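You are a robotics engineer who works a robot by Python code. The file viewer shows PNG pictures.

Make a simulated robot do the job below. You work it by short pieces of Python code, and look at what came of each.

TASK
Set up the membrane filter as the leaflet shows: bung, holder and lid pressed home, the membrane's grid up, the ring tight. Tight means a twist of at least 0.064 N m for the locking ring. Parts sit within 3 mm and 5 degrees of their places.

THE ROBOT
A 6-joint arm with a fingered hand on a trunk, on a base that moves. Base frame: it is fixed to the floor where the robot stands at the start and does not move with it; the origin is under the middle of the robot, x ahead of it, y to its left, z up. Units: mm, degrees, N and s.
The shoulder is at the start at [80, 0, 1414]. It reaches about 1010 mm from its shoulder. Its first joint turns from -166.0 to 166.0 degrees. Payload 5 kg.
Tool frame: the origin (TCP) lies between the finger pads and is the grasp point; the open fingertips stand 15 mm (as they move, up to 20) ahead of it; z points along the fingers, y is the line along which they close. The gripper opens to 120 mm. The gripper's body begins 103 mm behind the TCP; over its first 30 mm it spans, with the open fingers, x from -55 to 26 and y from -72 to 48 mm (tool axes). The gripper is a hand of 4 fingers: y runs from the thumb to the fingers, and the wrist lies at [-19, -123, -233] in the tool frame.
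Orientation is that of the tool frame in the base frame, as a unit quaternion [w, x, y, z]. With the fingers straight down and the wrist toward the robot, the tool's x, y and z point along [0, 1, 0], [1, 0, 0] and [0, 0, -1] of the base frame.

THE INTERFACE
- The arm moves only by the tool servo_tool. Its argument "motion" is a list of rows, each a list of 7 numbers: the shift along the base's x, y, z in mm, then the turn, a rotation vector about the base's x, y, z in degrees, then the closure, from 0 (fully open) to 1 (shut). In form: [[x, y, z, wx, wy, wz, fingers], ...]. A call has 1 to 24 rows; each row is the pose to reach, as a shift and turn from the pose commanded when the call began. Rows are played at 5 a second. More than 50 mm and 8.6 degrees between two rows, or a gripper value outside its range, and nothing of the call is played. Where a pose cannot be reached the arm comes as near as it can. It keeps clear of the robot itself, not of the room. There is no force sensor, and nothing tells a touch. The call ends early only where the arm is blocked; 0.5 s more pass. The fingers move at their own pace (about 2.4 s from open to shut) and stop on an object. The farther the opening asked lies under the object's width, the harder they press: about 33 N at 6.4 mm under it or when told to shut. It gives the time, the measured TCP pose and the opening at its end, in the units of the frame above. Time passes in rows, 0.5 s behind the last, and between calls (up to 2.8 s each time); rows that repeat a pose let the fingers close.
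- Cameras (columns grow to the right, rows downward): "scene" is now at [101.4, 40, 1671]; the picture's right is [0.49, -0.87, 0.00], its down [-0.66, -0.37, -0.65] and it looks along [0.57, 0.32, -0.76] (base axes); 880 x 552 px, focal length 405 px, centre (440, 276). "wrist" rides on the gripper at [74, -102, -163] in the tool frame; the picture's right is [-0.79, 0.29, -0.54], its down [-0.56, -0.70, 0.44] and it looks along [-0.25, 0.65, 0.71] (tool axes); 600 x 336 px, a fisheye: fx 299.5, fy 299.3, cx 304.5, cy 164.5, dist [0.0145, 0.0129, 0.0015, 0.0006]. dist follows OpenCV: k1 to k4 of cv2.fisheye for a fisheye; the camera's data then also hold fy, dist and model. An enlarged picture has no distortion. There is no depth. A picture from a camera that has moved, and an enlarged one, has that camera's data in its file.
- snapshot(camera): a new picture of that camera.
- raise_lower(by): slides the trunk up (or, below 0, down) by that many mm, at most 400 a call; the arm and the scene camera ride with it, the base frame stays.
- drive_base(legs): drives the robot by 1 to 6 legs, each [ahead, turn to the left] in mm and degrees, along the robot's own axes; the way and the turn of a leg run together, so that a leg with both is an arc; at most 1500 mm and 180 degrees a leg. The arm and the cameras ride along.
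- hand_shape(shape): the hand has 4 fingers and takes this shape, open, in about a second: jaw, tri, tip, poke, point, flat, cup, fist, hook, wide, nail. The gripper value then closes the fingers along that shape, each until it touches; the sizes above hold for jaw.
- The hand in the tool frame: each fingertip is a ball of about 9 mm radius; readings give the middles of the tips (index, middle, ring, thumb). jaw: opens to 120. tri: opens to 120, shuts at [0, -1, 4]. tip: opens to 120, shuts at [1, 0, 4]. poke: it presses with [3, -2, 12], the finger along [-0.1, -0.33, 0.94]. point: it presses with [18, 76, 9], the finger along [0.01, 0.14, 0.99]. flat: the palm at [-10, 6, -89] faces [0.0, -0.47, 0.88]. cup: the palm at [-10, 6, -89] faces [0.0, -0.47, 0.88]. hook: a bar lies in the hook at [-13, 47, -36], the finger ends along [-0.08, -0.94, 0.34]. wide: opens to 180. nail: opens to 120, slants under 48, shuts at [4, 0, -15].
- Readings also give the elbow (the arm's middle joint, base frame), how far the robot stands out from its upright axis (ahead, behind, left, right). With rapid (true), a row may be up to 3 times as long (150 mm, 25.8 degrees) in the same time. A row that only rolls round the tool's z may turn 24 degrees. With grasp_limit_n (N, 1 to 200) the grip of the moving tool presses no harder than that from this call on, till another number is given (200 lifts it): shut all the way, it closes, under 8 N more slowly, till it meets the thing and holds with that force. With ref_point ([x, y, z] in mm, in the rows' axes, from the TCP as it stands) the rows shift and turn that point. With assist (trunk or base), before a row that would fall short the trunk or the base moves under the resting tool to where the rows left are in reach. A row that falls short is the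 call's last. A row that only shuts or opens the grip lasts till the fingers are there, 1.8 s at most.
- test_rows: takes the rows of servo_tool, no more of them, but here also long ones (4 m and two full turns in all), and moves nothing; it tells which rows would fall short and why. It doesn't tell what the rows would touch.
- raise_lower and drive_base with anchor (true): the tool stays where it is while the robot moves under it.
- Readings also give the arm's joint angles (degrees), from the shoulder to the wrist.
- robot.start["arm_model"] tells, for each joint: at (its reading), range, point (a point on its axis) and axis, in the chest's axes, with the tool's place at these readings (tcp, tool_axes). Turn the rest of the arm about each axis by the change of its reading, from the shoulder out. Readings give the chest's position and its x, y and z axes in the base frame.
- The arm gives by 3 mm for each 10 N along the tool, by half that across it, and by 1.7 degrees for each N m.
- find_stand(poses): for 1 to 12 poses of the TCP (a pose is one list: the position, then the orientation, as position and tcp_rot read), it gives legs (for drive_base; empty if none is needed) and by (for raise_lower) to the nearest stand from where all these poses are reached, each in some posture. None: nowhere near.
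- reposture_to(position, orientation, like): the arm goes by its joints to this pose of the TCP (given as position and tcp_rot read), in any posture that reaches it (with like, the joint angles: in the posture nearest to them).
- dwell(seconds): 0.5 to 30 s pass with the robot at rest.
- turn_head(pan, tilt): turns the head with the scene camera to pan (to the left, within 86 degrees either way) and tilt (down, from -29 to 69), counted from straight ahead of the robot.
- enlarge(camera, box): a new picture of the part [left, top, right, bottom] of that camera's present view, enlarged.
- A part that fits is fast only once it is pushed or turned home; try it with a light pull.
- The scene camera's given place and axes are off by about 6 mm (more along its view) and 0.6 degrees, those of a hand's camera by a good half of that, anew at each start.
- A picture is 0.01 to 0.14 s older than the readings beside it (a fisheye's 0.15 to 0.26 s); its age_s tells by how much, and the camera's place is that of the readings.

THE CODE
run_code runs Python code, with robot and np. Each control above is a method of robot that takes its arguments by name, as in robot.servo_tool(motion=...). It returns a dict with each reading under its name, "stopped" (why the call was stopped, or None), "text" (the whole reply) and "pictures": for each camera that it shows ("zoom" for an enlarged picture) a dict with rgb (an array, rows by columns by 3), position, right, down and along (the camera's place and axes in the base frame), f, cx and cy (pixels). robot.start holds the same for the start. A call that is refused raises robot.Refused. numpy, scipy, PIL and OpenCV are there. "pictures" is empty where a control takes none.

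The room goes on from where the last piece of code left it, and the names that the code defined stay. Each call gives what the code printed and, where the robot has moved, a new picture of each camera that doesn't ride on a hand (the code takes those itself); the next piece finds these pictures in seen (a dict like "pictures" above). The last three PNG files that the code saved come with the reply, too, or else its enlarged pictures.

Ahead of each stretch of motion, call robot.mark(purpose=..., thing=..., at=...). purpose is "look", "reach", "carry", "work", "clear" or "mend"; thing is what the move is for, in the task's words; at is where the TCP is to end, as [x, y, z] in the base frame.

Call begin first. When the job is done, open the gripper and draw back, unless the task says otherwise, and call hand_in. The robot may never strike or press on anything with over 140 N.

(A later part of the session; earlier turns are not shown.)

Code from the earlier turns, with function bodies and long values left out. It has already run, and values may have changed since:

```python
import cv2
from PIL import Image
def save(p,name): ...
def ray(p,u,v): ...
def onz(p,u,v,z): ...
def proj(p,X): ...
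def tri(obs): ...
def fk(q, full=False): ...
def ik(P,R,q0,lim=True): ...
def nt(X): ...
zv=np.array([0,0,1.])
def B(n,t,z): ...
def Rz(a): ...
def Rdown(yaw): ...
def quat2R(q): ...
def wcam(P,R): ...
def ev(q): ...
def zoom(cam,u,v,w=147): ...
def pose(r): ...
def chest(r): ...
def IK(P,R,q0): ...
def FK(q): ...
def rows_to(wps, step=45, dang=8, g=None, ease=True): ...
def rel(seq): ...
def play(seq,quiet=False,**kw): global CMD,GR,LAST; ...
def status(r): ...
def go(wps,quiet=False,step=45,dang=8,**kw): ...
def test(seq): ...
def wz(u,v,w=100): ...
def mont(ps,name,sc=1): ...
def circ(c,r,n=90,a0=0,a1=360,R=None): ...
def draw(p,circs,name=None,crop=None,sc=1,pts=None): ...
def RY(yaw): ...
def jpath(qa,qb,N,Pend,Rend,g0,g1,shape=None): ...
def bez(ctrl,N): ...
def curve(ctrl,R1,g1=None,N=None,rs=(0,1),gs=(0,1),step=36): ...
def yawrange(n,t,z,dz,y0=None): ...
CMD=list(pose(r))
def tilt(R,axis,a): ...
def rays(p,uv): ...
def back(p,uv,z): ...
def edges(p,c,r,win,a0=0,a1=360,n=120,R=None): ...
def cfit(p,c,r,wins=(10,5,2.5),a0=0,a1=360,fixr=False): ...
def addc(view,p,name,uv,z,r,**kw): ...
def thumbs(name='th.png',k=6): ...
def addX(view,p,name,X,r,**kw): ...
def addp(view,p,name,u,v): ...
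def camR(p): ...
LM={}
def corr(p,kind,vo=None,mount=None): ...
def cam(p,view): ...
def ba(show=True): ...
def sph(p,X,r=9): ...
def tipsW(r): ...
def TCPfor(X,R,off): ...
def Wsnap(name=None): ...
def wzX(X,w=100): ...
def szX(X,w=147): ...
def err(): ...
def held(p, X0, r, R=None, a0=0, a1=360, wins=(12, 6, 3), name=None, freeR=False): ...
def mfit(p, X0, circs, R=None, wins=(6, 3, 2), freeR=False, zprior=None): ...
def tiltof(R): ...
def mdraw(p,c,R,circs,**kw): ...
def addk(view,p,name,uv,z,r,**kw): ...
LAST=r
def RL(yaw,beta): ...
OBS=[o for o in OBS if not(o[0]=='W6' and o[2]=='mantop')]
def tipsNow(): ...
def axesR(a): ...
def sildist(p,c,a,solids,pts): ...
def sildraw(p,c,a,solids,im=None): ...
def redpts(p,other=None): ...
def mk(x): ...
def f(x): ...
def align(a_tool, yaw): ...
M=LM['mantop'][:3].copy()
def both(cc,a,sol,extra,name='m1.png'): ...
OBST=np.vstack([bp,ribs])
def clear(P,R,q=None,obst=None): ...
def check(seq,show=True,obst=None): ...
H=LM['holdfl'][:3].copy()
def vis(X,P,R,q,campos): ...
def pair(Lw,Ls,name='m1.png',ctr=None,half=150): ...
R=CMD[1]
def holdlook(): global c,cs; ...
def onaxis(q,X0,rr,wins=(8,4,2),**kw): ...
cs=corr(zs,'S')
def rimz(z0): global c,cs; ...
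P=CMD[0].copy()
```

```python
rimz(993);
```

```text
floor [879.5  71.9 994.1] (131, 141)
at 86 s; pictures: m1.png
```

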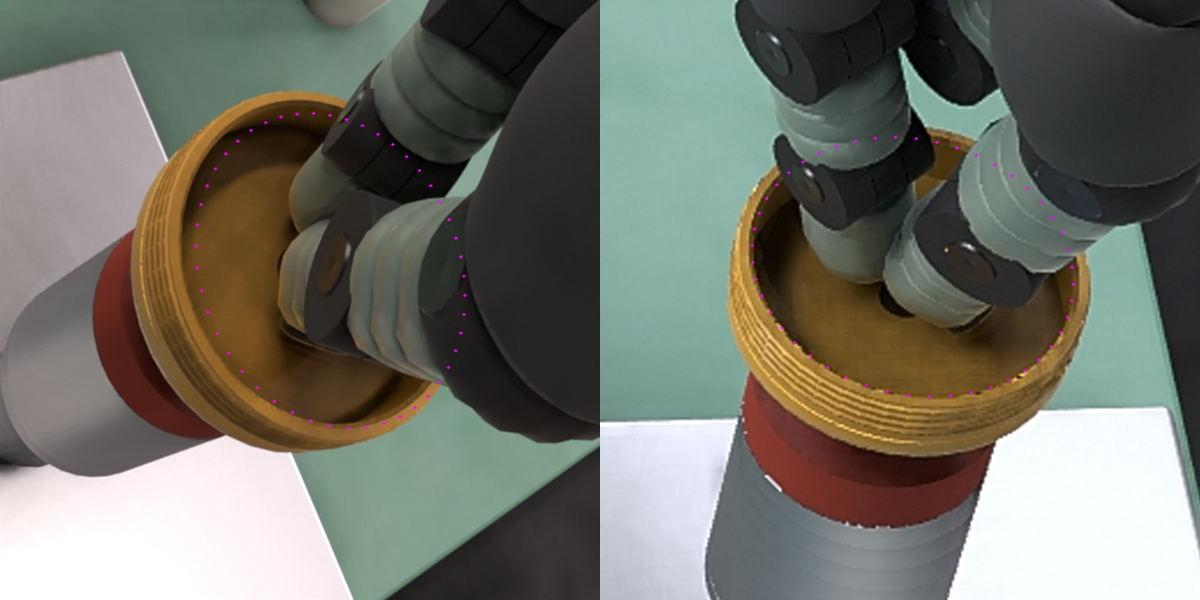

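```python
HF=np.r_[M[:2],994.1]
Pc=TCPfor(HF+[0,0,1.0],R,[.3,-2,3.8])-[-.0,-.5,1.3]
P=CMD[0].copy();top=np.r_[Pc[:2],1021]
r=play([(P+[0,0,8],R,1.),(P+[0,0,17],R,1.),(top,R,1.),(top,R,.4),(top-[0,0,8],R,.4),(top-[0,0,17],R,.4),(Pc,R,.4),(Pc,R,1.),(Pc,R,1.),(Pc+[0,0,2],R,1.),(Pc+[0,0,4],R,1.),(Pc+[0,0,6],R,1.)],grasp_limit_n=4)
```

```text
t 90.6 pos [ 880.7   73.8 1004.6] err [-0.1 -0.4  1. ] rot err [ 0.14  0.08 -0.17] w 51.2 tips [[1.0, 31.4, 4.7], [-10.7, -3.5, -64.6], [-33.4, -6.5, -73.9], [0.4, -39.2, 3.8]] q [31.5, 28.3, 0.0, 82.7, 35.2, -96.3, -63.1] chest [214.2, 74.4, 1492.8]
at 91 s; pictures: scene
```

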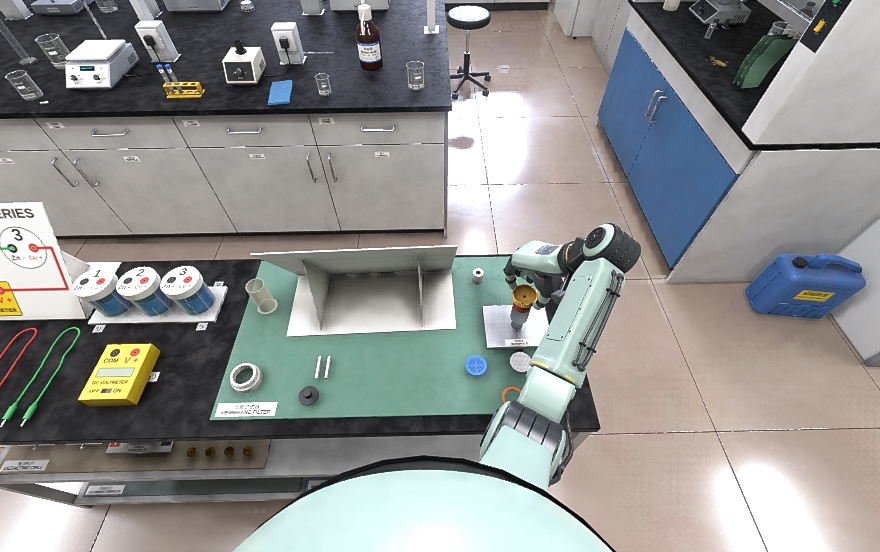

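```python
rimz(995);print(onaxis(cs,HF,3.9),tipsNow().round(1))
```

```text
floor [879.5  72.3 994.3] (194, 210)
(array([879.5,  72.2, 994.1]), np.float64(3.92), np.int64(120)) [[  1.7  30.8   3.6]
 [-11.   -3.9 -66.4]
 [-32.6  -7.9 -75.4]
 [  0.5 -39.7   1.6]]
at 91 s; pictures: scene, m1.png
```

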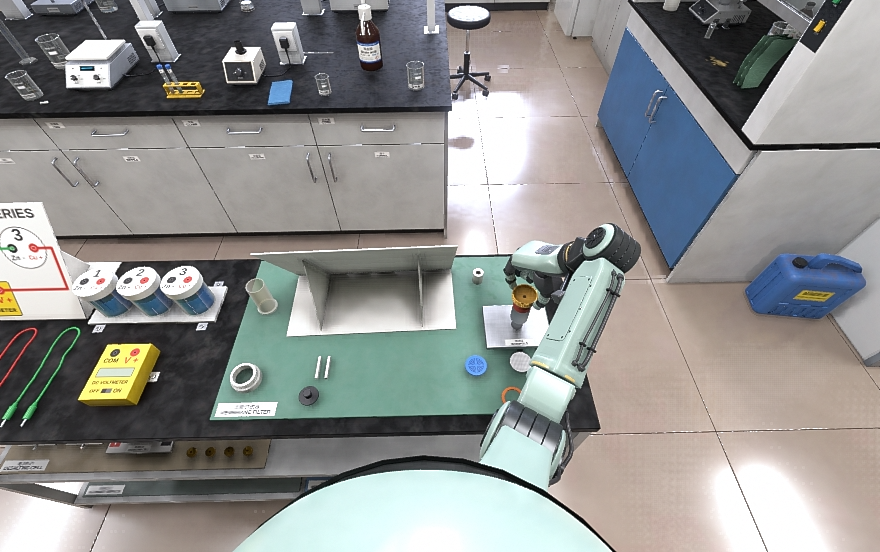

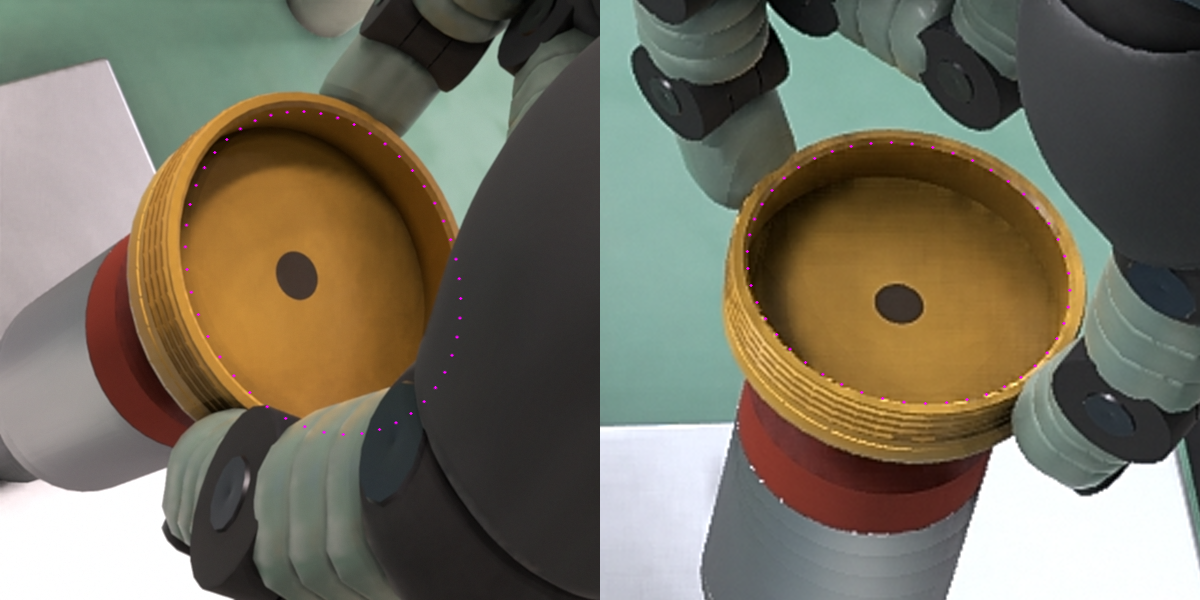

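```python
ang=np.linspace(0,2*np.pi,16,endpoint=False)
def cyl(X,r,z0,z1): return np.array([[X[0]+r*np.cos(a_),X[1]+r*np.sin(a_),z_] for a_ in ang for z_ in np.linspace(z0,z1,max(2,int((z1-z0)/8)+1))])
ASM=np.vstack([cyl(M,21,870,985),cyl(M,28,985,1003)])
BL=LM['blue'][:3].copy();GB=TCPfor(BL-[0,0,1.6],R,[.5,-1.5,4.0])
robot.mark(purpose='reach',thing='blue support disc',at=GB.round().tolist())
P=CMD[0].copy();seq=[(P,R,.42)];GR=.42
seq+=curve([P+[0,0,55],GB+[0,0,200],GB+[0,0,90],GB+[0,0,22]],R,N=11)
check(seq,True,np.vstack([OBST,ASM]))
```

```text
[ 863. -193. 1004.] [ 31.  28.  83.  35. -96. -63.] e 0.0 clear 2 13 step 0 0.0 0.42
[ 859. -189. 1019.] [ 31.  28.  85.  35. -98. -62.] e 0.0 clear 7 13 step 16 0.0 0.42
[ 849. -178. 1032.] [  31.   27.   90.   35. -101.  -59.] e 0.0 clear 21 13 step 21 0.0 0.42
[ 832. -162. 1040.] [  30.   24.   96.   36. -103.  -57.] e 0.0 clear 36 14 step 25 0.0 0.42
[ 813. -142. 1041.] [  29.   21.  101.   36. -104.  -55.] e 0.0 clear 53 14 step 28 0.0 0.42
[ 793. -122. 1031.] [  28.   17.  106.   35. -104.  -54.] e 0.0 clear 66 8 step 30 0.0 0.42
[ 776. -105. 1011.] [  28.   13.  108.   35. -102.  -55.] e 0.0 clear 67 16 step 31 0.0 0.42
[765. -94. 986.] [ 27.   9. 108.  34. -99. -56.] e 0.0 clear 67 16 step 30 0.0 0.42
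[759. -88. 959.] [ 27.   7. 106.  34. -96. -58.] e 0.0 clear 70 16 step 28 0.0 0.42
[757. -86. 934.] [ 26.   6. 103.  34. -92. -60.] e 0.0 clear 68 7 step 25 0.0 0.42
[756. -85. 914.] [ 26.   5. 101.  34. -90. -62.] e 0.0 clear 67 7 step 21 0.0 0.42
[756. -85. 898.] [ 26.   5.  99.  34. -87. -63.] e 0.0 clear 67 7 step 16 0.0 0.42
ok True worst clearance 2
at 91 s; pictures: none, as the robot has not moved
```

```python
seq=[(P,R,.42),(P+[0,0,7],R,.42)]
keep=CMD;CMD=[P+[0,0,7],R]
seq+=curve([P+[0,0,60],GB+[0,0,200],GB+[0,0,90],GB+[0,0,20]],R,N=11);CMD=keep
r=play(seq)
```

```text
t 94.7 pos [747.  144.8 897.4] err [ 0.  -0.3  1.8] rot err [0.14 0.08 0.08] w 68.7 tips [[0.4, 43.6, 5.5], [-11.8, -4.6, -55.5], [-32.9, -7.9, -65.9], [0.1, -44.7, 2.6]] q [26.4, 5.1, 0.0, 98.2, 33.7, -87.2, -63.5] chest [213.8, 74.4, 1492.9]
at 95 s; pictures: scene
```

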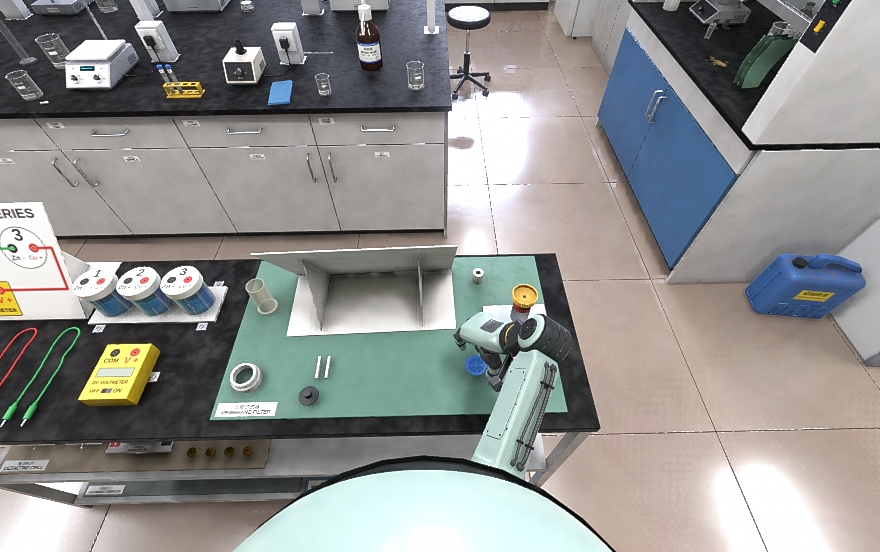

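```python
P_,R_=pose(LAST);z=wzX(BL,120);zs=szX(BL);c=corr(z,'W');cs=corr(zs,'S');print(tipsNow().round(1))
o1=cfit(c,BL,25,wins=(14,8,4,2));o2=cfit(cs,BL,25,wins=(4,2));print(o1[0],o1[1],o1[3],o2[0],o2[1],o2[3])
pair([(o1[0],25),(o1[0]-[0,0,3],25)],[(o2[0],25),(o2[0]-[0,0,3],25)],ctr=BL,half=130)
Wsnap('w.png');
```

```text
[[ -0.   42.6   3.6]
 [-11.3  -4.7 -57.4]
 [-32.9  -8.7 -67.4]
 [  0.5 -45.6   1.6]]
[745.27838124 145.10480505 873.22591785] 25.056938680134767 110 [745.52581875 144.26554057 873.22591785] 24.949083250874097 101
at 95 s; pictures: scene, m1.png, w.png
```

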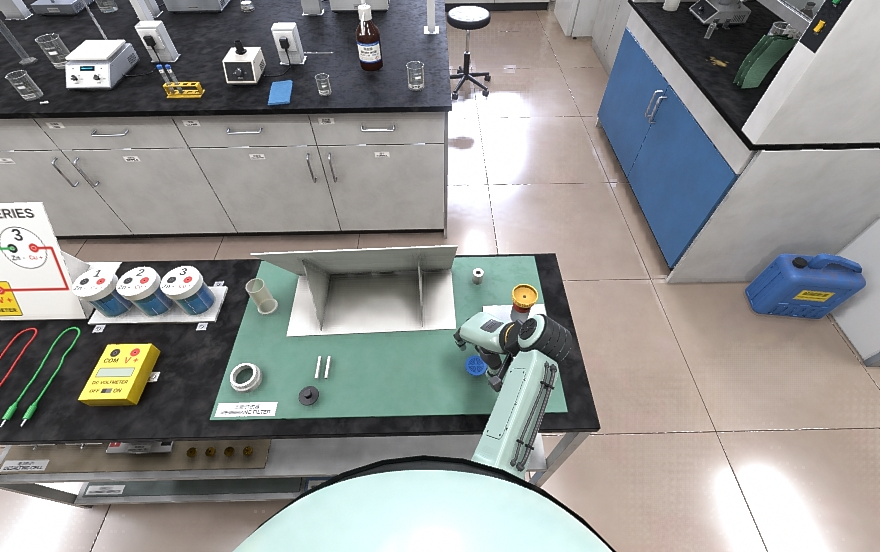

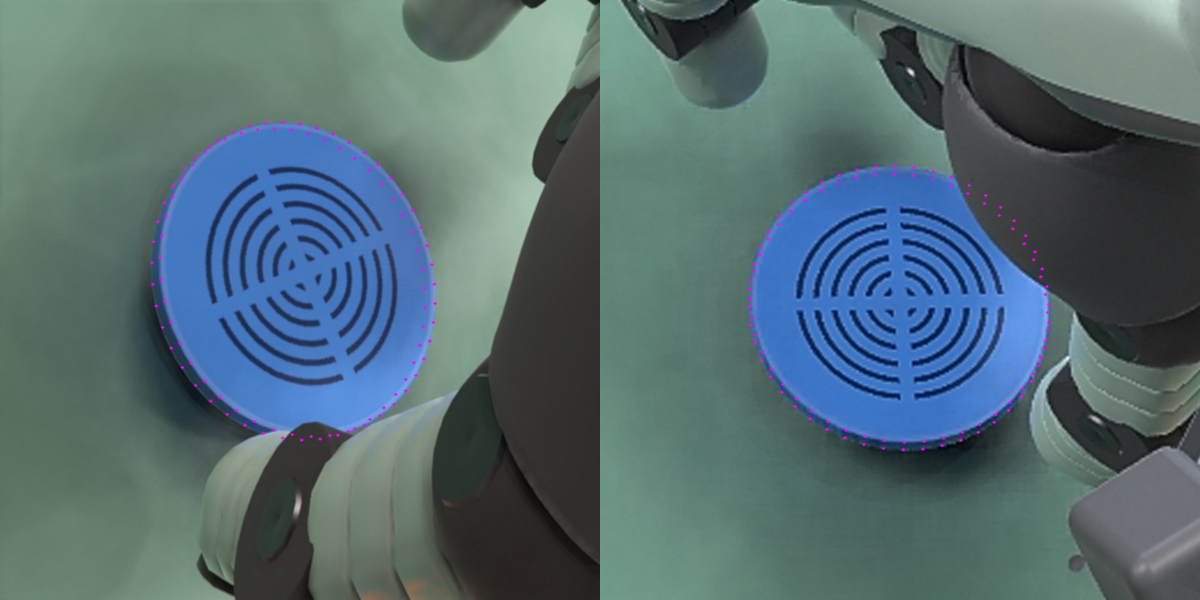

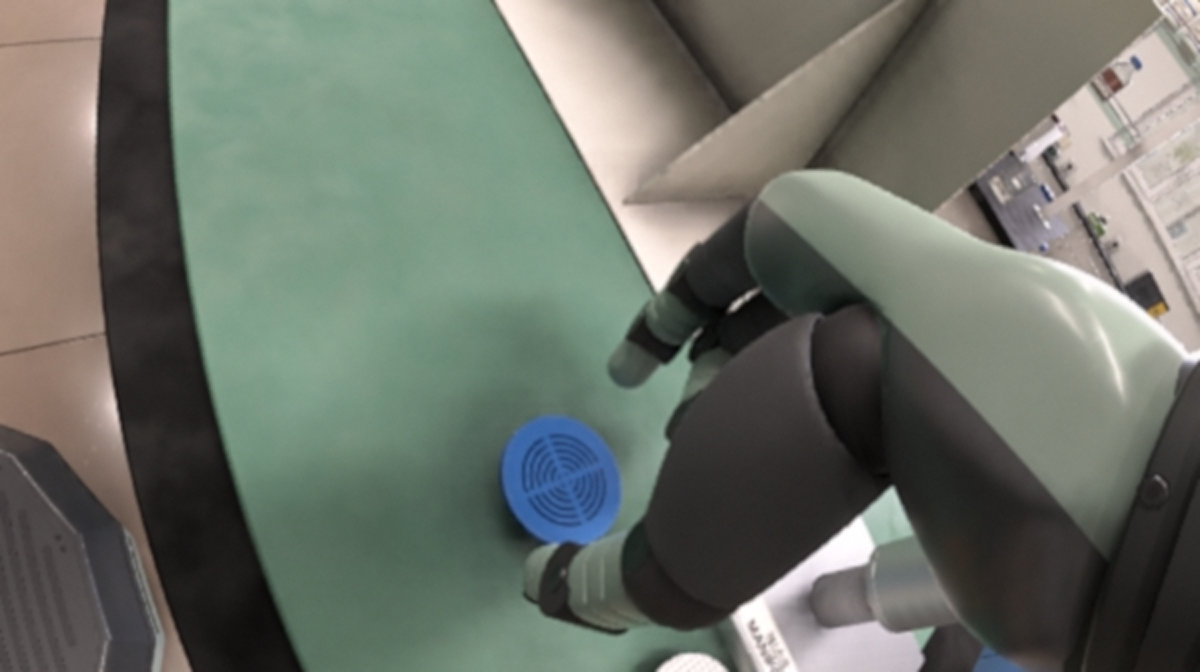

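```python
X=(o1[0]*2+o2[0])/3;GB=TCPfor(X-[0,0,1.6],R,[.4,-2.5,3.5]);P=GB-err()
seq=curve([P],R,N=4)+[(P,R,1.),(P,R,1.)]
r=play(seq,grasp_limit_n=3)
```

```text
t 97.5 pos [748.3 147.8 875. ] err [1.3 0.8 1.6] rot err [ 0.17  0.19 -0.03] w 46.6 tips [[0.1, 29.6, 6.1], [-11.5, -4.6, -61.4], [-32.9, -7.5, -71.0], [-0.2, -34.3, 2.5]] q [26.1, 4.8, 0.0, 94.8, 33.8, -84.1, -65.2] chest [213.8, 74.5, 1492.9]
at 98 s; pictures: scene
```

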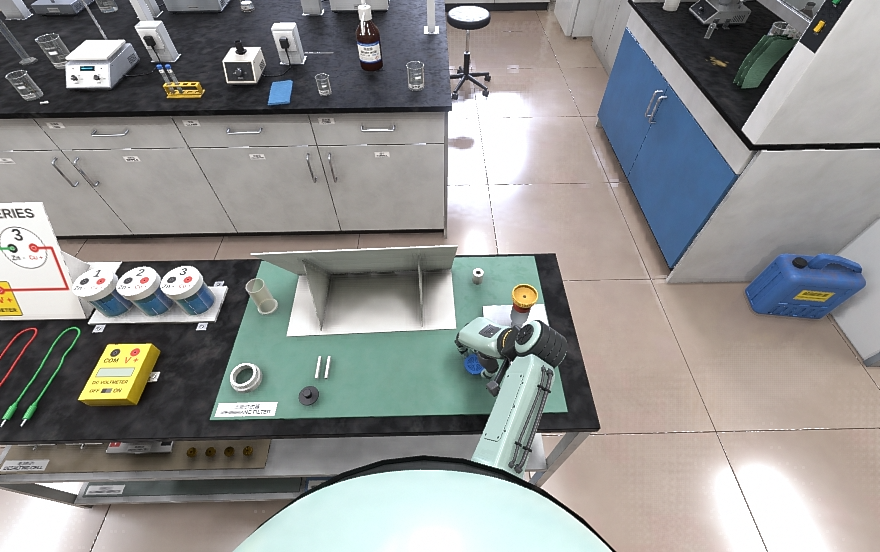

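```python
def disclook(X0,rr=25,wins=(14,8,4,2),half=130,extra=None,name='m1.png'):
    global c,cs
    P_,R_=pose(LAST);z=wzX(X0,120);zs=szX(X0);c=corr(z,'W');cs=corr(zs,'S');out=[]
    for nm,q in (('w',c),('s',cs)):
        Xa=cfit(q,X0,rr,wins=wins if nm=='w' else (6,3,2),fixr=True)[0]
        h=mfit(q,Xa,[(0,rr,0,360)],freeR=True,wins=(5,3,2),zprior=Xa[2]);out.append(h);print(nm,h[0].round(2),'tilt',tiltof(h[1]),h[2],'tool',(R_.T@(h[0]-P_)).round(2))
    pair(*[[circ(h[0],rr,48,R=h[1])]+(extra or []) for h in out],ctr=X0,half=half,name=name);return out
o=disclook(X);print(tipsNow().round(1))
```

```text
w [747.1  148.02 873.23] tilt [-0.23  0.16] (75, 77) tool [ 1.12 -0.47  1.78]
s [748.15 147.2  873.23] tilt [-0.14  0.87] (74, 83) tool [-0.21 -0.59  1.77]
[[  0.   29.7   3.4]
 [-11.3  -4.7 -62.6]
 [-32.8  -8.7 -72.6]
 [  0.4 -34.7   1.4]]
at 98 s; pictures: scene, m1.png
```

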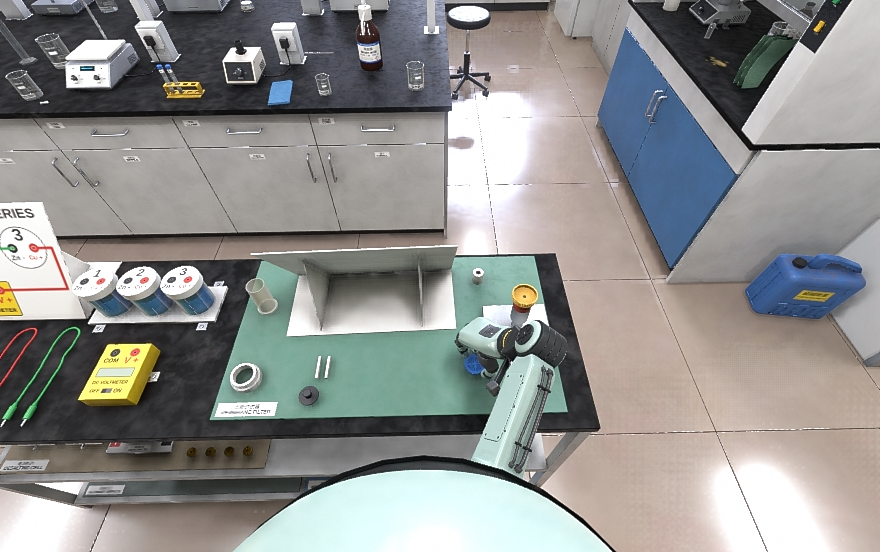

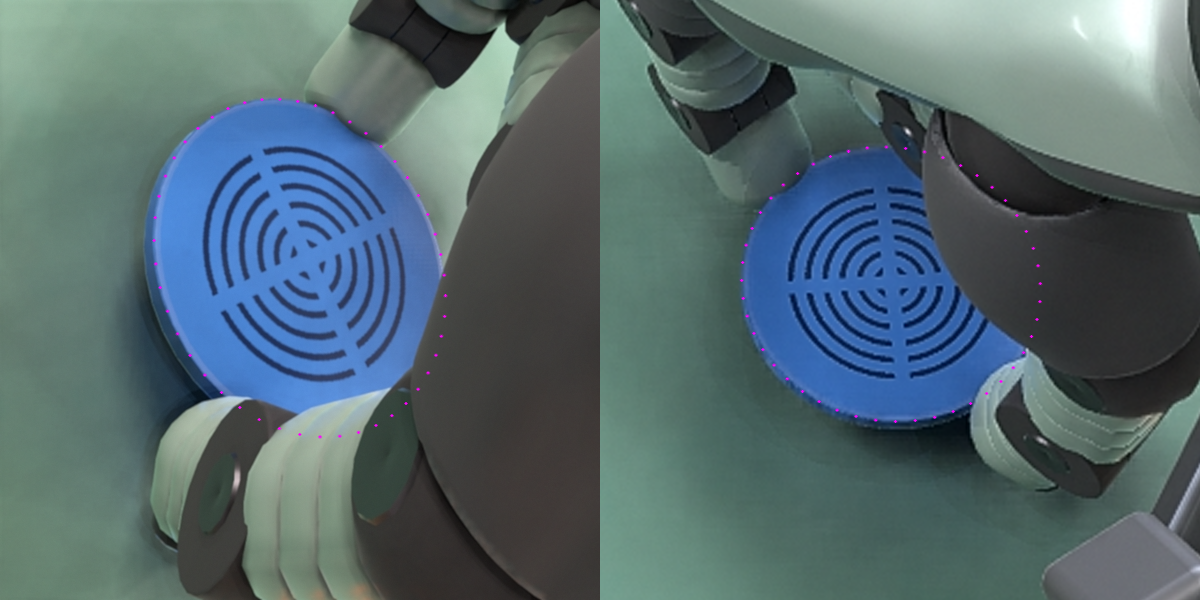

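```python
P=CMD[0].copy();robot.mark(purpose='carry',thing='blue support disc',at=[880,72,1015])
r=play([(P+[0,0,k],R,1.) for k in (2,6,12)])
```

```text
t 98.6 pos [747.1 146.4 887.6] err [ 0.1 -0.6  2.2] rot err [ 0.17  0.19 -0.03] w 46.6 tips [[0.1, 29.6, 6.1], [-11.3, -4.1, -62.6], [-32.7, -7.6, -71.5], [-0.2, -34.3, 2.5]] q [26.2, 4.7, 0.0, 96.9, 33.7, -85.7, -64.2] chest [213.7, 74.5, 1492.9]
at 99 s; pictures: scene
```

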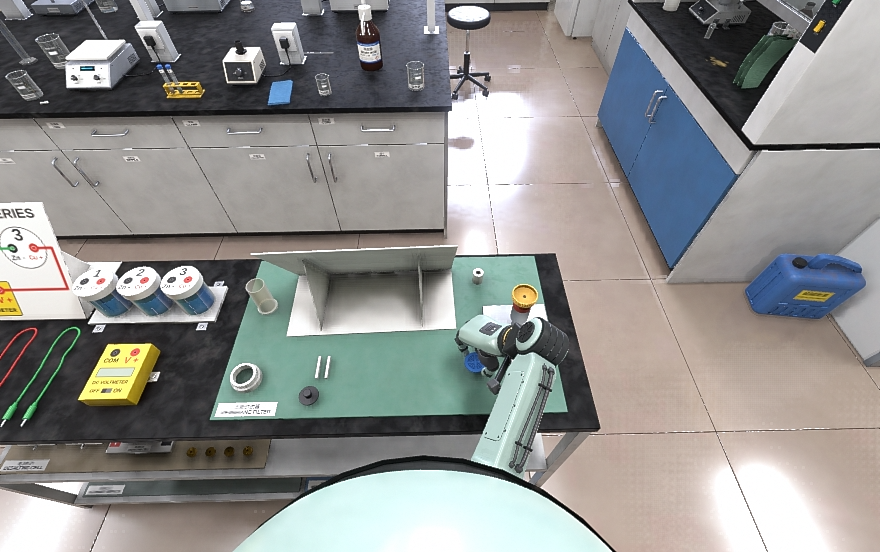

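```python
P_,R_=pose(LAST);o=disclook(P_+R_@np.array([.8,-.5,1.8]));print(tipsNow().round(1))
```

```text
w [744.06 148.58 885.8 ] tilt [0.4  0.06] (74, 80) tool [3.73 0.19 1.81]
s [746.61 147.04 885.8 ] tilt [0.2  1.23] (70, 79) tool [0.75 0.28 1.8 ]
[[  0.   29.7   3.4]
 [-11.3  -4.7 -63.6]
 [-33.1  -7.3 -73.6]
 [  0.4 -34.7   1.4]]
at 99 s; pictures: scene, m1.png
```

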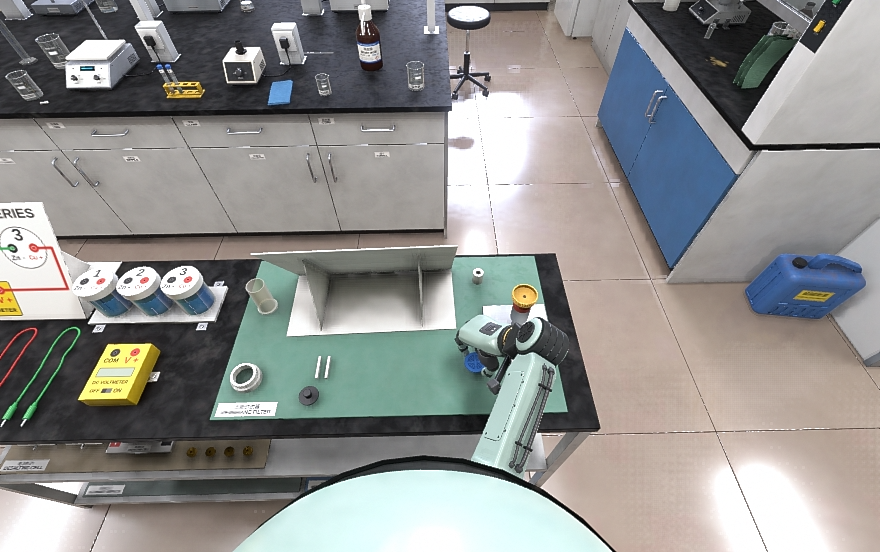

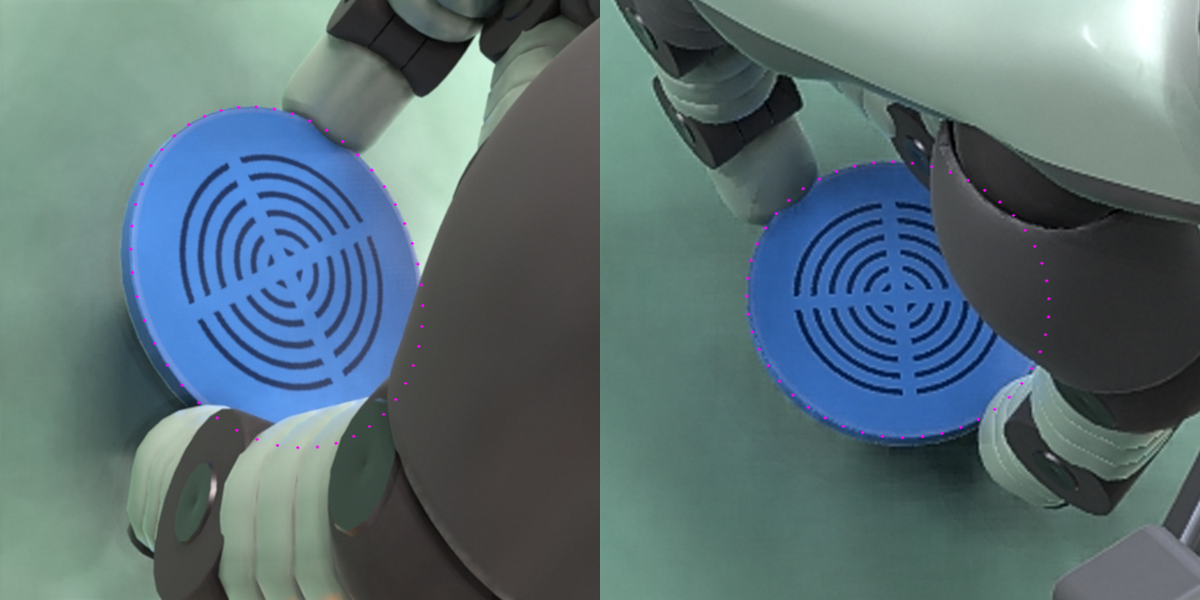

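```python
od=np.array([.7,-.8,1.8]);RIM=HF+[0,0,9]
T=TCPfor(RIM+[0,0,16],R,od)-[0,-.6,1.3]
seq=curve([CMD[0]+[0,0,130],T+B(-70,70,45),T+[0,0,22],T],R,N=13)
check(seq,False,np.vstack([OBST,ASM]))
r=play(seq)
```

```text
ok True worst clearance 8
t 101.8 pos [ 879.7   71.6 1023. ] err [-0.8 -1.5  3.4] rot err [ 0.14  0.08 -0.03] w 46.6 tips [[0.1, 29.6, 6.1], [-11.3, -4.1, -62.6], [-32.7, -7.6, -71.5], [-0.2, -34.3, 2.5]] q [31.5, 29.2, 0.0, 84.3, 35.4, -98.4, -61.7] chest [212.7, 74.0, 1492.9]
at 102 s; pictures: scene
```

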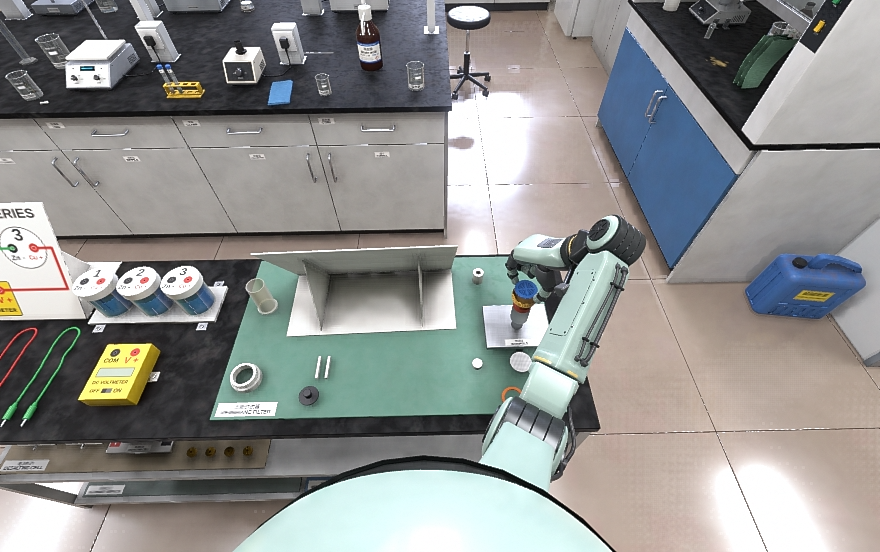

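```python
def arc_to(q,X,half):
    d=q['position']-X;a=np.degrees(np.arctan2(d[1],d[0]));return a-half,a+half
def relmeas(X0,rr,tgt,tcirc,wins=(14,8,4,2),w=125,dzs=1.5,ocirc=None,arcs=(75,75),half=130,freeR=True):
    # offset of a held circle from the target circle, from both cameras
    global c,cs
    z=wzX((X0+tgt)/2,w);zs=szX(X0);c=corr(z,'W');cs=corr(zs,'S');A=[];b=[];LL=[]
    for (nm,q,sg),ah in zip((('w',c,.1),('s',cs,.12)),arcs):
        a0,a1=arc_to(q,tgt,ah);best=None
        for dx in (-2,0,2):
            for dy in (-2,0,2):
                if nm=='s' and (dx or dy): continue
                t=mfit(q,tgt+[dx,dy,0],[(dz,r_,a0,a1) for dz,r_ in tcirc],wins=(6,3,2) if nm=='w' else (3,2,1.5),zprior=tgt[2])
                if best is None or t[2][0]>best[2][0]:best=t
        t=best;q['position']=q['position']+(tgt-t[0])
        Xa=cfit(q,X0,rr,wins=wins if nm=='w' else (6,3,2),fixr=True)[0]
        h=mfit(q,Xa,ocirc or [(0,rr,0,360)],freeR=freeR,wins=(5,3,2),zprior=Xa[2])
        print(nm,'cam shift',(tgt-t[0]).round(2),t[2],'offset',(h[0]-tgt).round(2),'tilt',tiltof(h[1]),h[2])
        d=h[0]-q['position'];d/=np.linalg.norm(d);e1=np.cross(d,zv);e1/=np.linalg.norm(e1);e2=np.cross(d,e1)
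        A+=[e1/sg,e2/(sg*3)];b+=[e1@(h[0]-tgt)/sg,e2@(h[0]-tgt)/(sg*3)]
        LL.append([circ(h[0],rr,48,R=h[1])]+[circ(tgt+[0,0,dz],r_,20,a0,a1) for dz,r_ in tcirc])
    A.append(zv/dzs);b.append((X0-tgt)[2]/dzs);A=np.array(A);b=np.array(b);x=np.linalg.lstsq(A,b,rcond=None)[0]
    print('offset',x.round(2),'sd',np.sqrt(np.diag(np.linalg.inv(A.T@A))).round(2),'res',(A@x-b).round(1),'tool xy',(CMD[1].T@x)[:2].round(2))
    pair(*LL,ctr=X0,half=half);return x
P_,R_=pose(LAST);x=relmeas(P_+R_@od,25,RIM,[(0,25.7),(0,28)])
```

```text
w cam shift [1.92 0.32 0.  ] (47, 51) offset [ 1.05 -0.35 18.1 ] tilt [-0.57 -0.24] (46, 49)
s cam shift [-0.01 -0.09  0.  ] (75, 78) offset [ 0.05  1.02 18.1 ] tilt [-3.35  1.46] (104, 107)
offset [ 3.75  0.75 14.08] sd [0.35 0.1  0.57] res [-0.6  0.2  0.6 -1.3 -2.7] tool xy [-2.76  2.65]
at 102 s; pictures: m1.png
```

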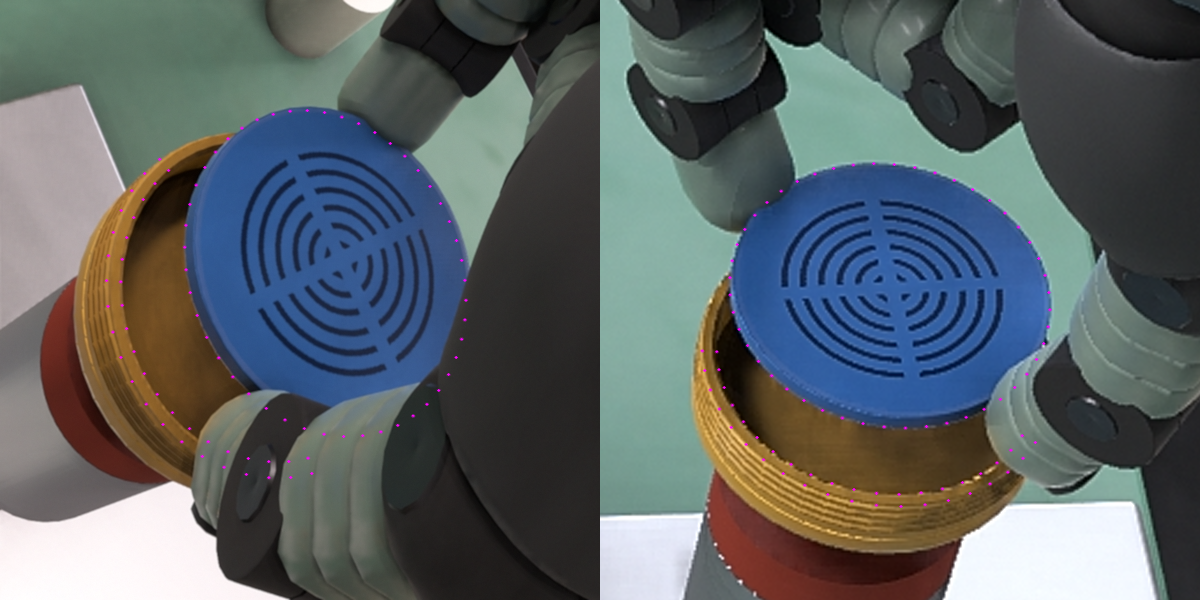

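```python
BIAS=np.array([0,-.25,1.6])
def TRUE(): return CMD[0]+BIAS,CMD[1]
def rect(q,X,half=32,s=8,R=None):
    g=(np.arange(-half*s,half*s)+.5)/s;U,V=np.meshgrid(g,g);L=np.stack([U,V,0*U],-1)
    uv=proj(q,X+(L if R is None else L@R.T)).astype(np.float32)-.5
    return cv2.remap(q['rgb'],uv[...,0],uv[...,1],cv2.INTER_CUBIC),U,V
def bluectr(q,X):
    X=np.array(X,float)
    for it in range(4):
        im,U,V=rect(q,X);b_=im[...,2].astype(float);m=np.hypot(U,V)<(21 if it<2 else 19.5);isb=(im[...,2].astype(int)>im[...,0]+12)
        bg=cv2.medianBlur(cv2.dilate(im[...,2],np.ones((15,15))),21).astype(float);w=np.clip(1-b_/bg-.2,0,1)*m
        X[:2]+=[(w*U).sum()/w.sum(),(w*V).sum()/w.sum()]
    return X
def register(q,tgt,tcirc,ah=75,wrist=True):
    a0,a1=arc_to(q,tgt,ah);best=None
    for dx in ((-2,0,2) if wrist else (0,)):
        for dy in ((-2,0,2) if wrist else (0,)):
            t=mfit(q,tgt+[dx,dy,0],[(dz,r_,a0,a1) for dz,r_ in tcirc],wins=(6,3,2) if wrist else (3,2,1.5),zprior=tgt[2])
            if best is None or t[2][0]>best[2][0]:best=t
    q['position']=q['position']+(tgt-best[0]);return (tgt-best[0]).round(2),best[2],[circ(tgt+[0,0,dz],r_,20,a0,a1) for dz,r_ in tcirc]
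def relm(X0,tgt,tcirc,ctrfn,rr,w=125,dzs=.7,half=130):
    global c,cs
    z=wzX((X0+tgt)/2,w);zs=szX(X0);c=corr(z,'W');cs=corr(zs,'S');A=[];b=[];LL=[]
    for nm,q,sg in (('w',c,.1),('s',cs,.15)):
        sh,n,L=register(q,tgt,tcirc,wrist=nm=='w');X=ctrfn(q,X0)
        print(nm,'cam shift',sh,n,'offset',(X-tgt).round(2))
        d=X-q['position'];d/=np.linalg.norm(d);e1=np.cross(d,zv);e1/=np.linalg.norm(e1);e2=np.cross(d,e1)
        A+=[e1/sg,e2/(sg*2)];b+=[e1@(X-tgt)/sg,e2@(X-tgt)/(sg*2)];LL.append(L+[(X,rr),(X,.5)])
    A.append(zv/dzs);b.append((X0-tgt)[2]/dzs);A=np.array(A);b=np.array(b);x=np.linalg.lstsq(A,b,rcond=None)[0]
    print('offset',x.round(2),'sd',np.sqrt(np.diag(np.linalg.inv(A.T@A))).round(2),'res',(A@x-b).round(1),'tool xy',(CMD[1].T@x)[:2].round(2))
    pair(*LL,ctr=X0,half=half);return x
RC=[(0,25.7),(0,28)]
P_,R_=TRUE();x=relm(P_+R_@od,RIM,RC,bluectr,25,dzs=1.5)
```

```text
w cam shift [1.71 1.05 0.  ] (63, 64) offset [ 3.17  1.64 16.3 ]
s cam shift [-0.02 -0.17  0.  ] (76, 78) offset [ 2.43  0.62 16.3 ]
offset [ 1.08  0.8  18.81] sd [0.39 0.13 0.57] res [ 0.3  1.4 -0.7 -1.5  1.7] tool xy [-0.47  1.26]
at 102 s; pictures: m1.png
```

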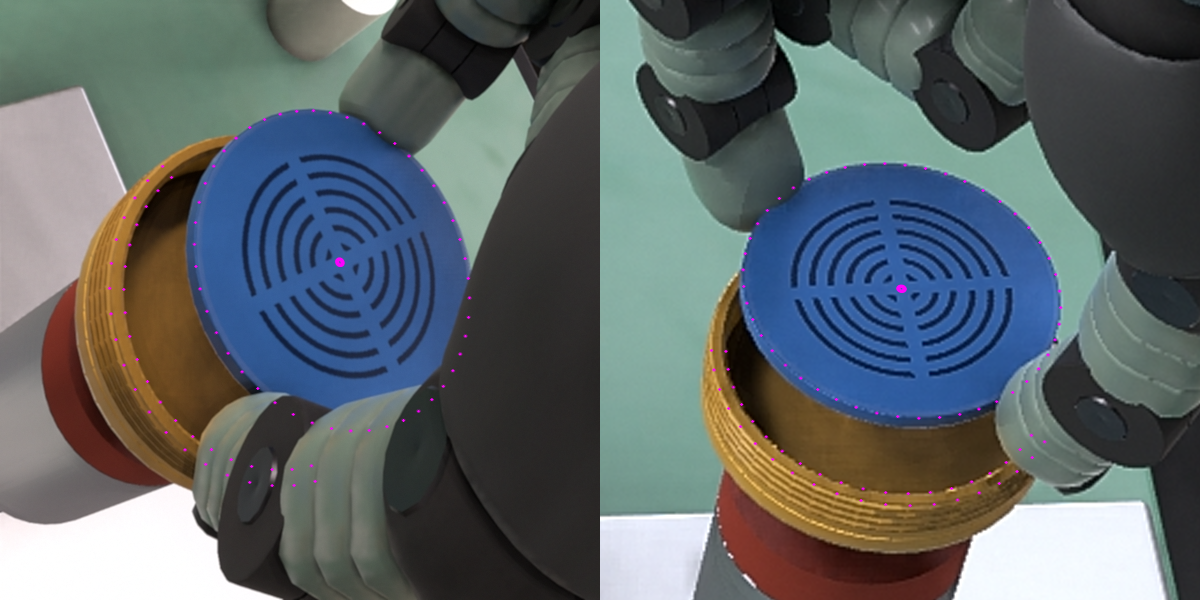

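```python
def polar(q,X,r0=22,r1=32,s=20,a0=0,a1=360,n=720):
    a=np.radians(np.linspace(a0,a1,n));rr=np.arange(r0,r1,1/s);L=np.stack([np.outer(rr,np.cos(a)),np.outer(rr,np.sin(a)),np.zeros((len(rr),n))],-1)
    uv=proj(q,X+L).astype(np.float32)-.5;return cv2.remap(q['rgb'],uv[...,0],uv[...,1],cv2.INTER_CUBIC)
ims=[]
for v in ('W7','W5','S1'):
    p=[o[1] for o in OBS if o[0]==v and o[2]=='holdfl'][0];q=corr(p,v[0]);X=cfit(q,H,3.9,wins=(10,5,2))[0]
    for rr in (25.7,28):
        for dz in (9,):
            o=cfit(q,X+[0,0,dz],rr,wins=(3,2));d=X-q['position'];u=d[:2]/np.linalg.norm(d[:2]);e=o[0][:2]-X[:2]
            print(v,rr,'r',round(o[1],2),'dz',round(dz+(e@u)*(-d[2])/np.linalg.norm(d[:2]),2),'lat',round(e[0]*-u[1]+e[1]*u[0],2),o[3])
    a=np.degrees(np.arctan2(*(q['position']-X)[1::-1]));im=polar(q,X+[0,0,9],a0=a-180,a1=a+180).copy();im[[74,120],::6]=(255,0,255);ims.append(im)
ims2=[]
for q in (c,cs):
    a=np.degrees(np.arctan2(*(q['position']-RIM)[1::-1]));im=polar(q,RIM,a0=a-180,a1=a+180).copy();im[[74,120],::6]=(255,0,255);ims2.append(im)
Image.fromarray(cv2.resize(np.vstack(ims+ims2),None,fx=1.6,fy=1)).save('m1.png')
```

```text
W7 25.7 r 25.72 dz 8.99 lat -0.01 117
W7 28 r 28.18 dz 9.86 lat -0.01 98
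W5 25.7 r 25.58 dz 8.9 lat 0.02 119
W5 28 r 28.05 dz 9.86 lat 0.0 110
S1 25.7 r 25.7 dz 8.86 lat 0.04 93
S1 28 r 28.06 dz 9.98 lat 0.02 100
at 102 s; pictures: m1.png
```

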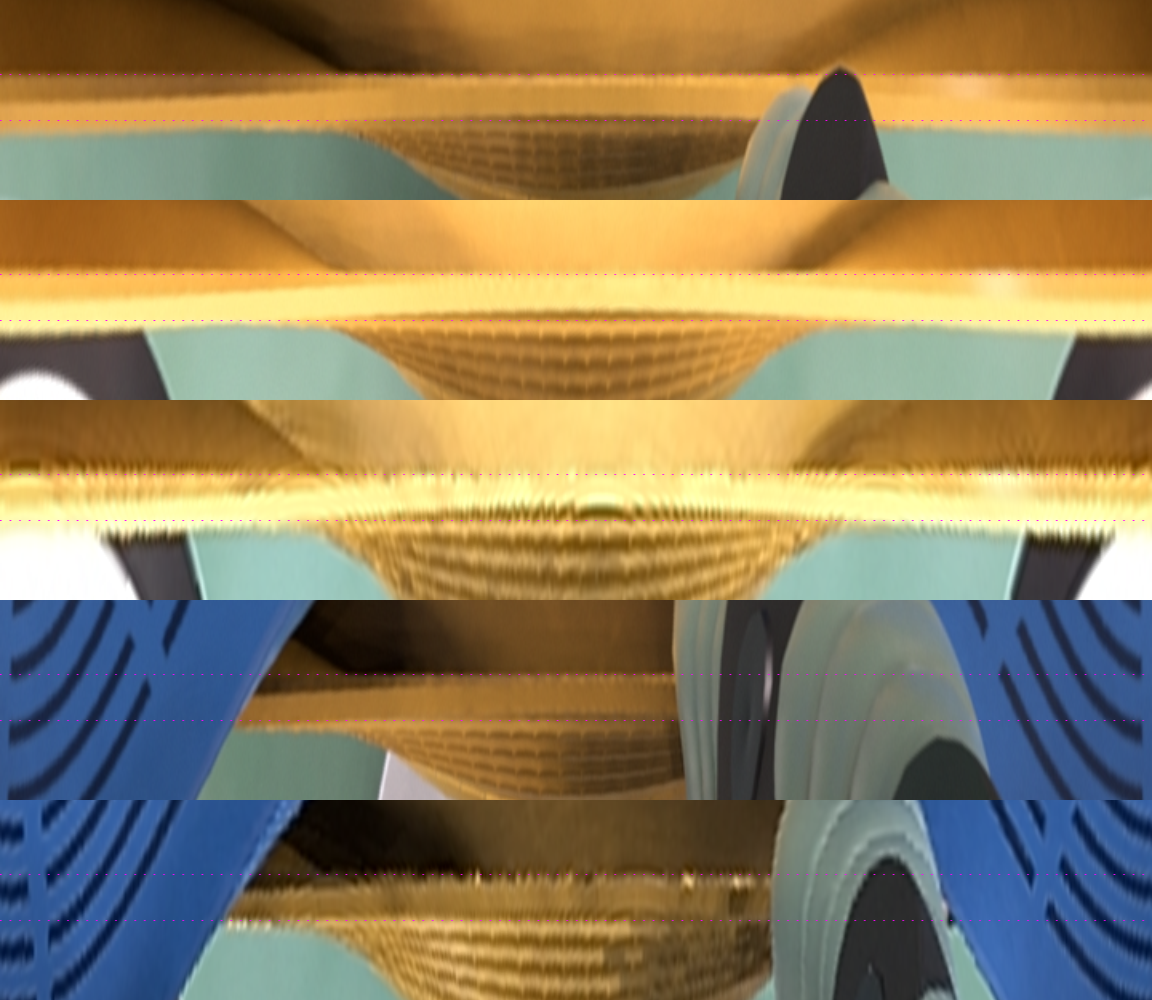

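```python
def register(q,tgt,tcirc,ah=115,wrist=True):
    a0,a1=arc_to(q,tgt,ah);best=None
    for dx in ((-2,-1,0,1,2) if wrist else (0,)):
        for dy in ((-2,-1,0,1,2) if wrist else (0,)):
            t=mfit(q,tgt+[dx,dy,0],[(dz,r_,a0,a1) for dz,r_ in tcirc],wins=(4,3,2) if wrist else (2.5,2,1.5),zprior=tgt[2])
            if best is None or t[2][0]>best[2][0]:best=t
    q['position']=q['position']+(tgt-best[0]);return (tgt-best[0]).round(2),best[2],[circ(tgt+[0,0,dz],r_,30,a0,a1) for dz,r_ in tcirc]
RC=[(-.05,25.68),(.9,28.1)]
P_,R_=TRUE();x=relm(P_+R_@od,RIM,RC,bluectr,25,dzs=1.5)
ims2=[]
for q in (c,cs):
    a=np.degrees(np.arctan2(*(q['position']-RIM)[1::-1]));im=polar(q,RIM,a0=a-180,a1=a+180).copy();im[[74],::6]=(255,0,255);ims2.append(im)
Image.fromarray(cv2.resize(np.vstack(ims2),None,fx=1.6,fy=1)).save('m2.png')
```

```text
w cam shift [ 1.71  0.99 -0.  ] (72, 79) offset [ 3.17  1.59 16.3 ]
s cam shift [ 0.16 -0.23  0.  ] (112, 113) offset [ 2.62  0.58 16.3 ]
offset [ 1.11  0.76 18.85] sd [0.39 0.13 0.57] res [ 0.3  1.2 -0.7 -1.2  1.7] tool xy [-0.52  1.24]
at 102 s; pictures: m1.png, m2.png
```

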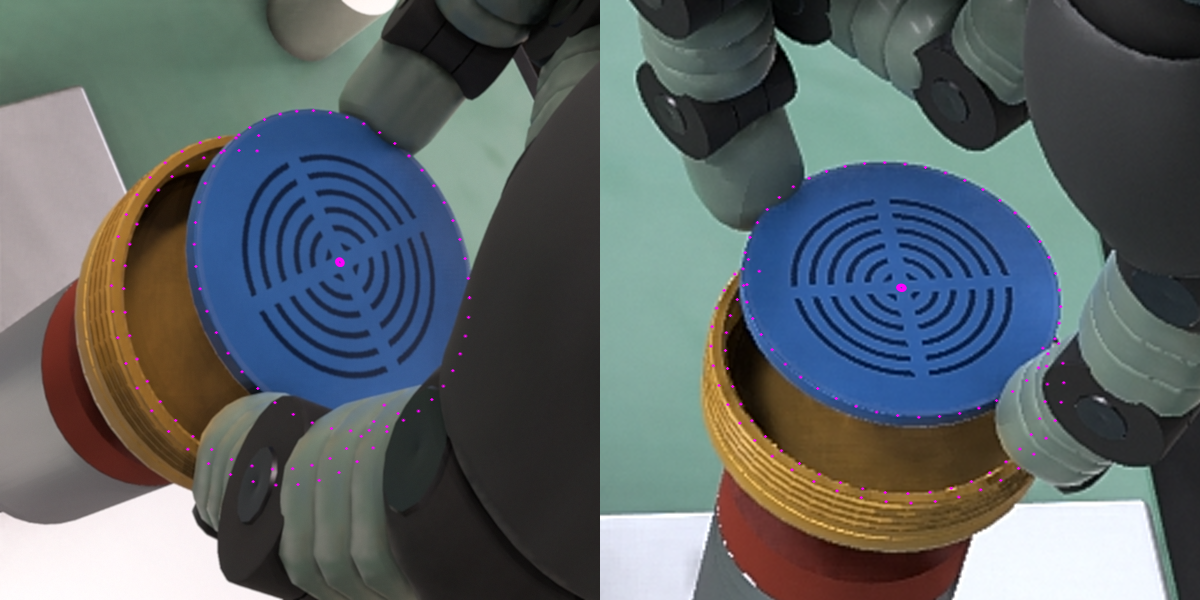

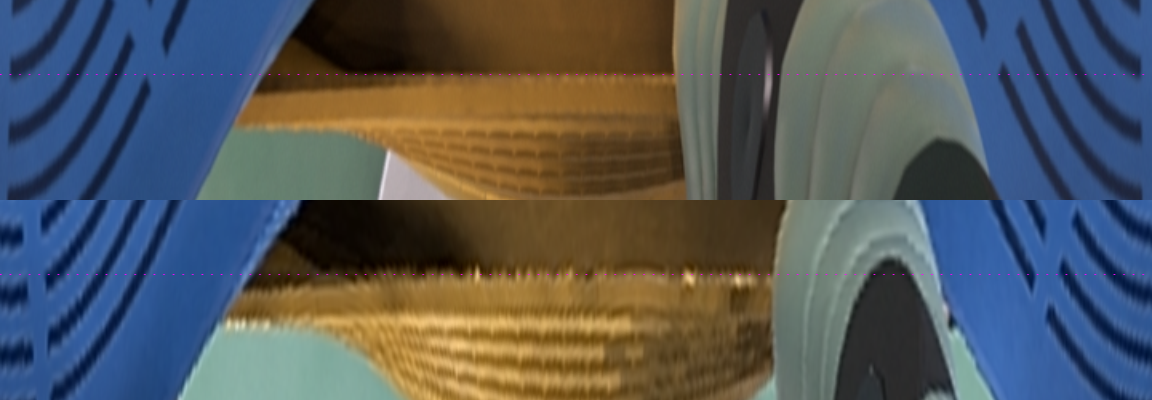

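```python
P=CMD[0]+[-1.1,-.6,-5]
r=play([(P+[0,0,2],R,1.),(P,R,1.),(P,R,1.)],grasp_limit_n=1.5)
```

```text
t 102.9 pos [ 879.1   72.1 1017.7] err [-0.3 -0.4  3.1] rot err [ 0.22 -0.06 -0.17] w 45.3 tips [[-0.3, 31.2, 5.4], [-10.9, -4.2, -59.8], [-33.5, -8.5, -69.6], [-0.7, -35.0, 3.5]] q [31.6, 28.8, 0.0, 84.0, 35.4, -97.9, -62.1] chest [212.9, 73.8, 1492.9]
at 103 s; pictures: scene
```

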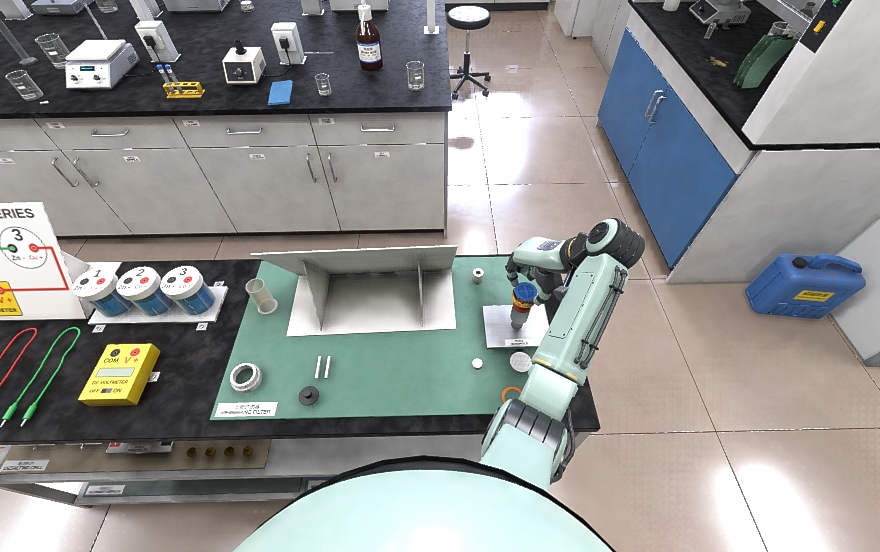

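```python
RC=[(.9,26.65),(.9,28.1)]
RC=[(-.05,25.68),(.9,28.1)]
P_,R_=TRUE();x=relm(P_+R_@od+[0,0,2],RIM,RC,bluectr,25,dzs=1.5);print(tipsNow().round(1))
```

```text
w cam shift [ 2.34 -0.89 -0.  ] (66, 75) offset [-1.03 -0.79 13.3 ]
s cam shift [ 0.29 -0.07  0.  ] (104, 105) offset [-1.   -0.16 13.3 ]
offset [ 0.21 -0.29 11.63] sd [0.39 0.13 0.58] res [-0.2 -0.4  0.4  0.2 -1.1] tool xy [-0.34 -0.13]
[[ -0.2  30.4   3.6]
 [-10.6  -4.4 -61.4]
 [-32.2  -8.5 -71.4]
 [ -0.9 -35.6   1.6]]
at 103 s; pictures: scene, m1.png
```

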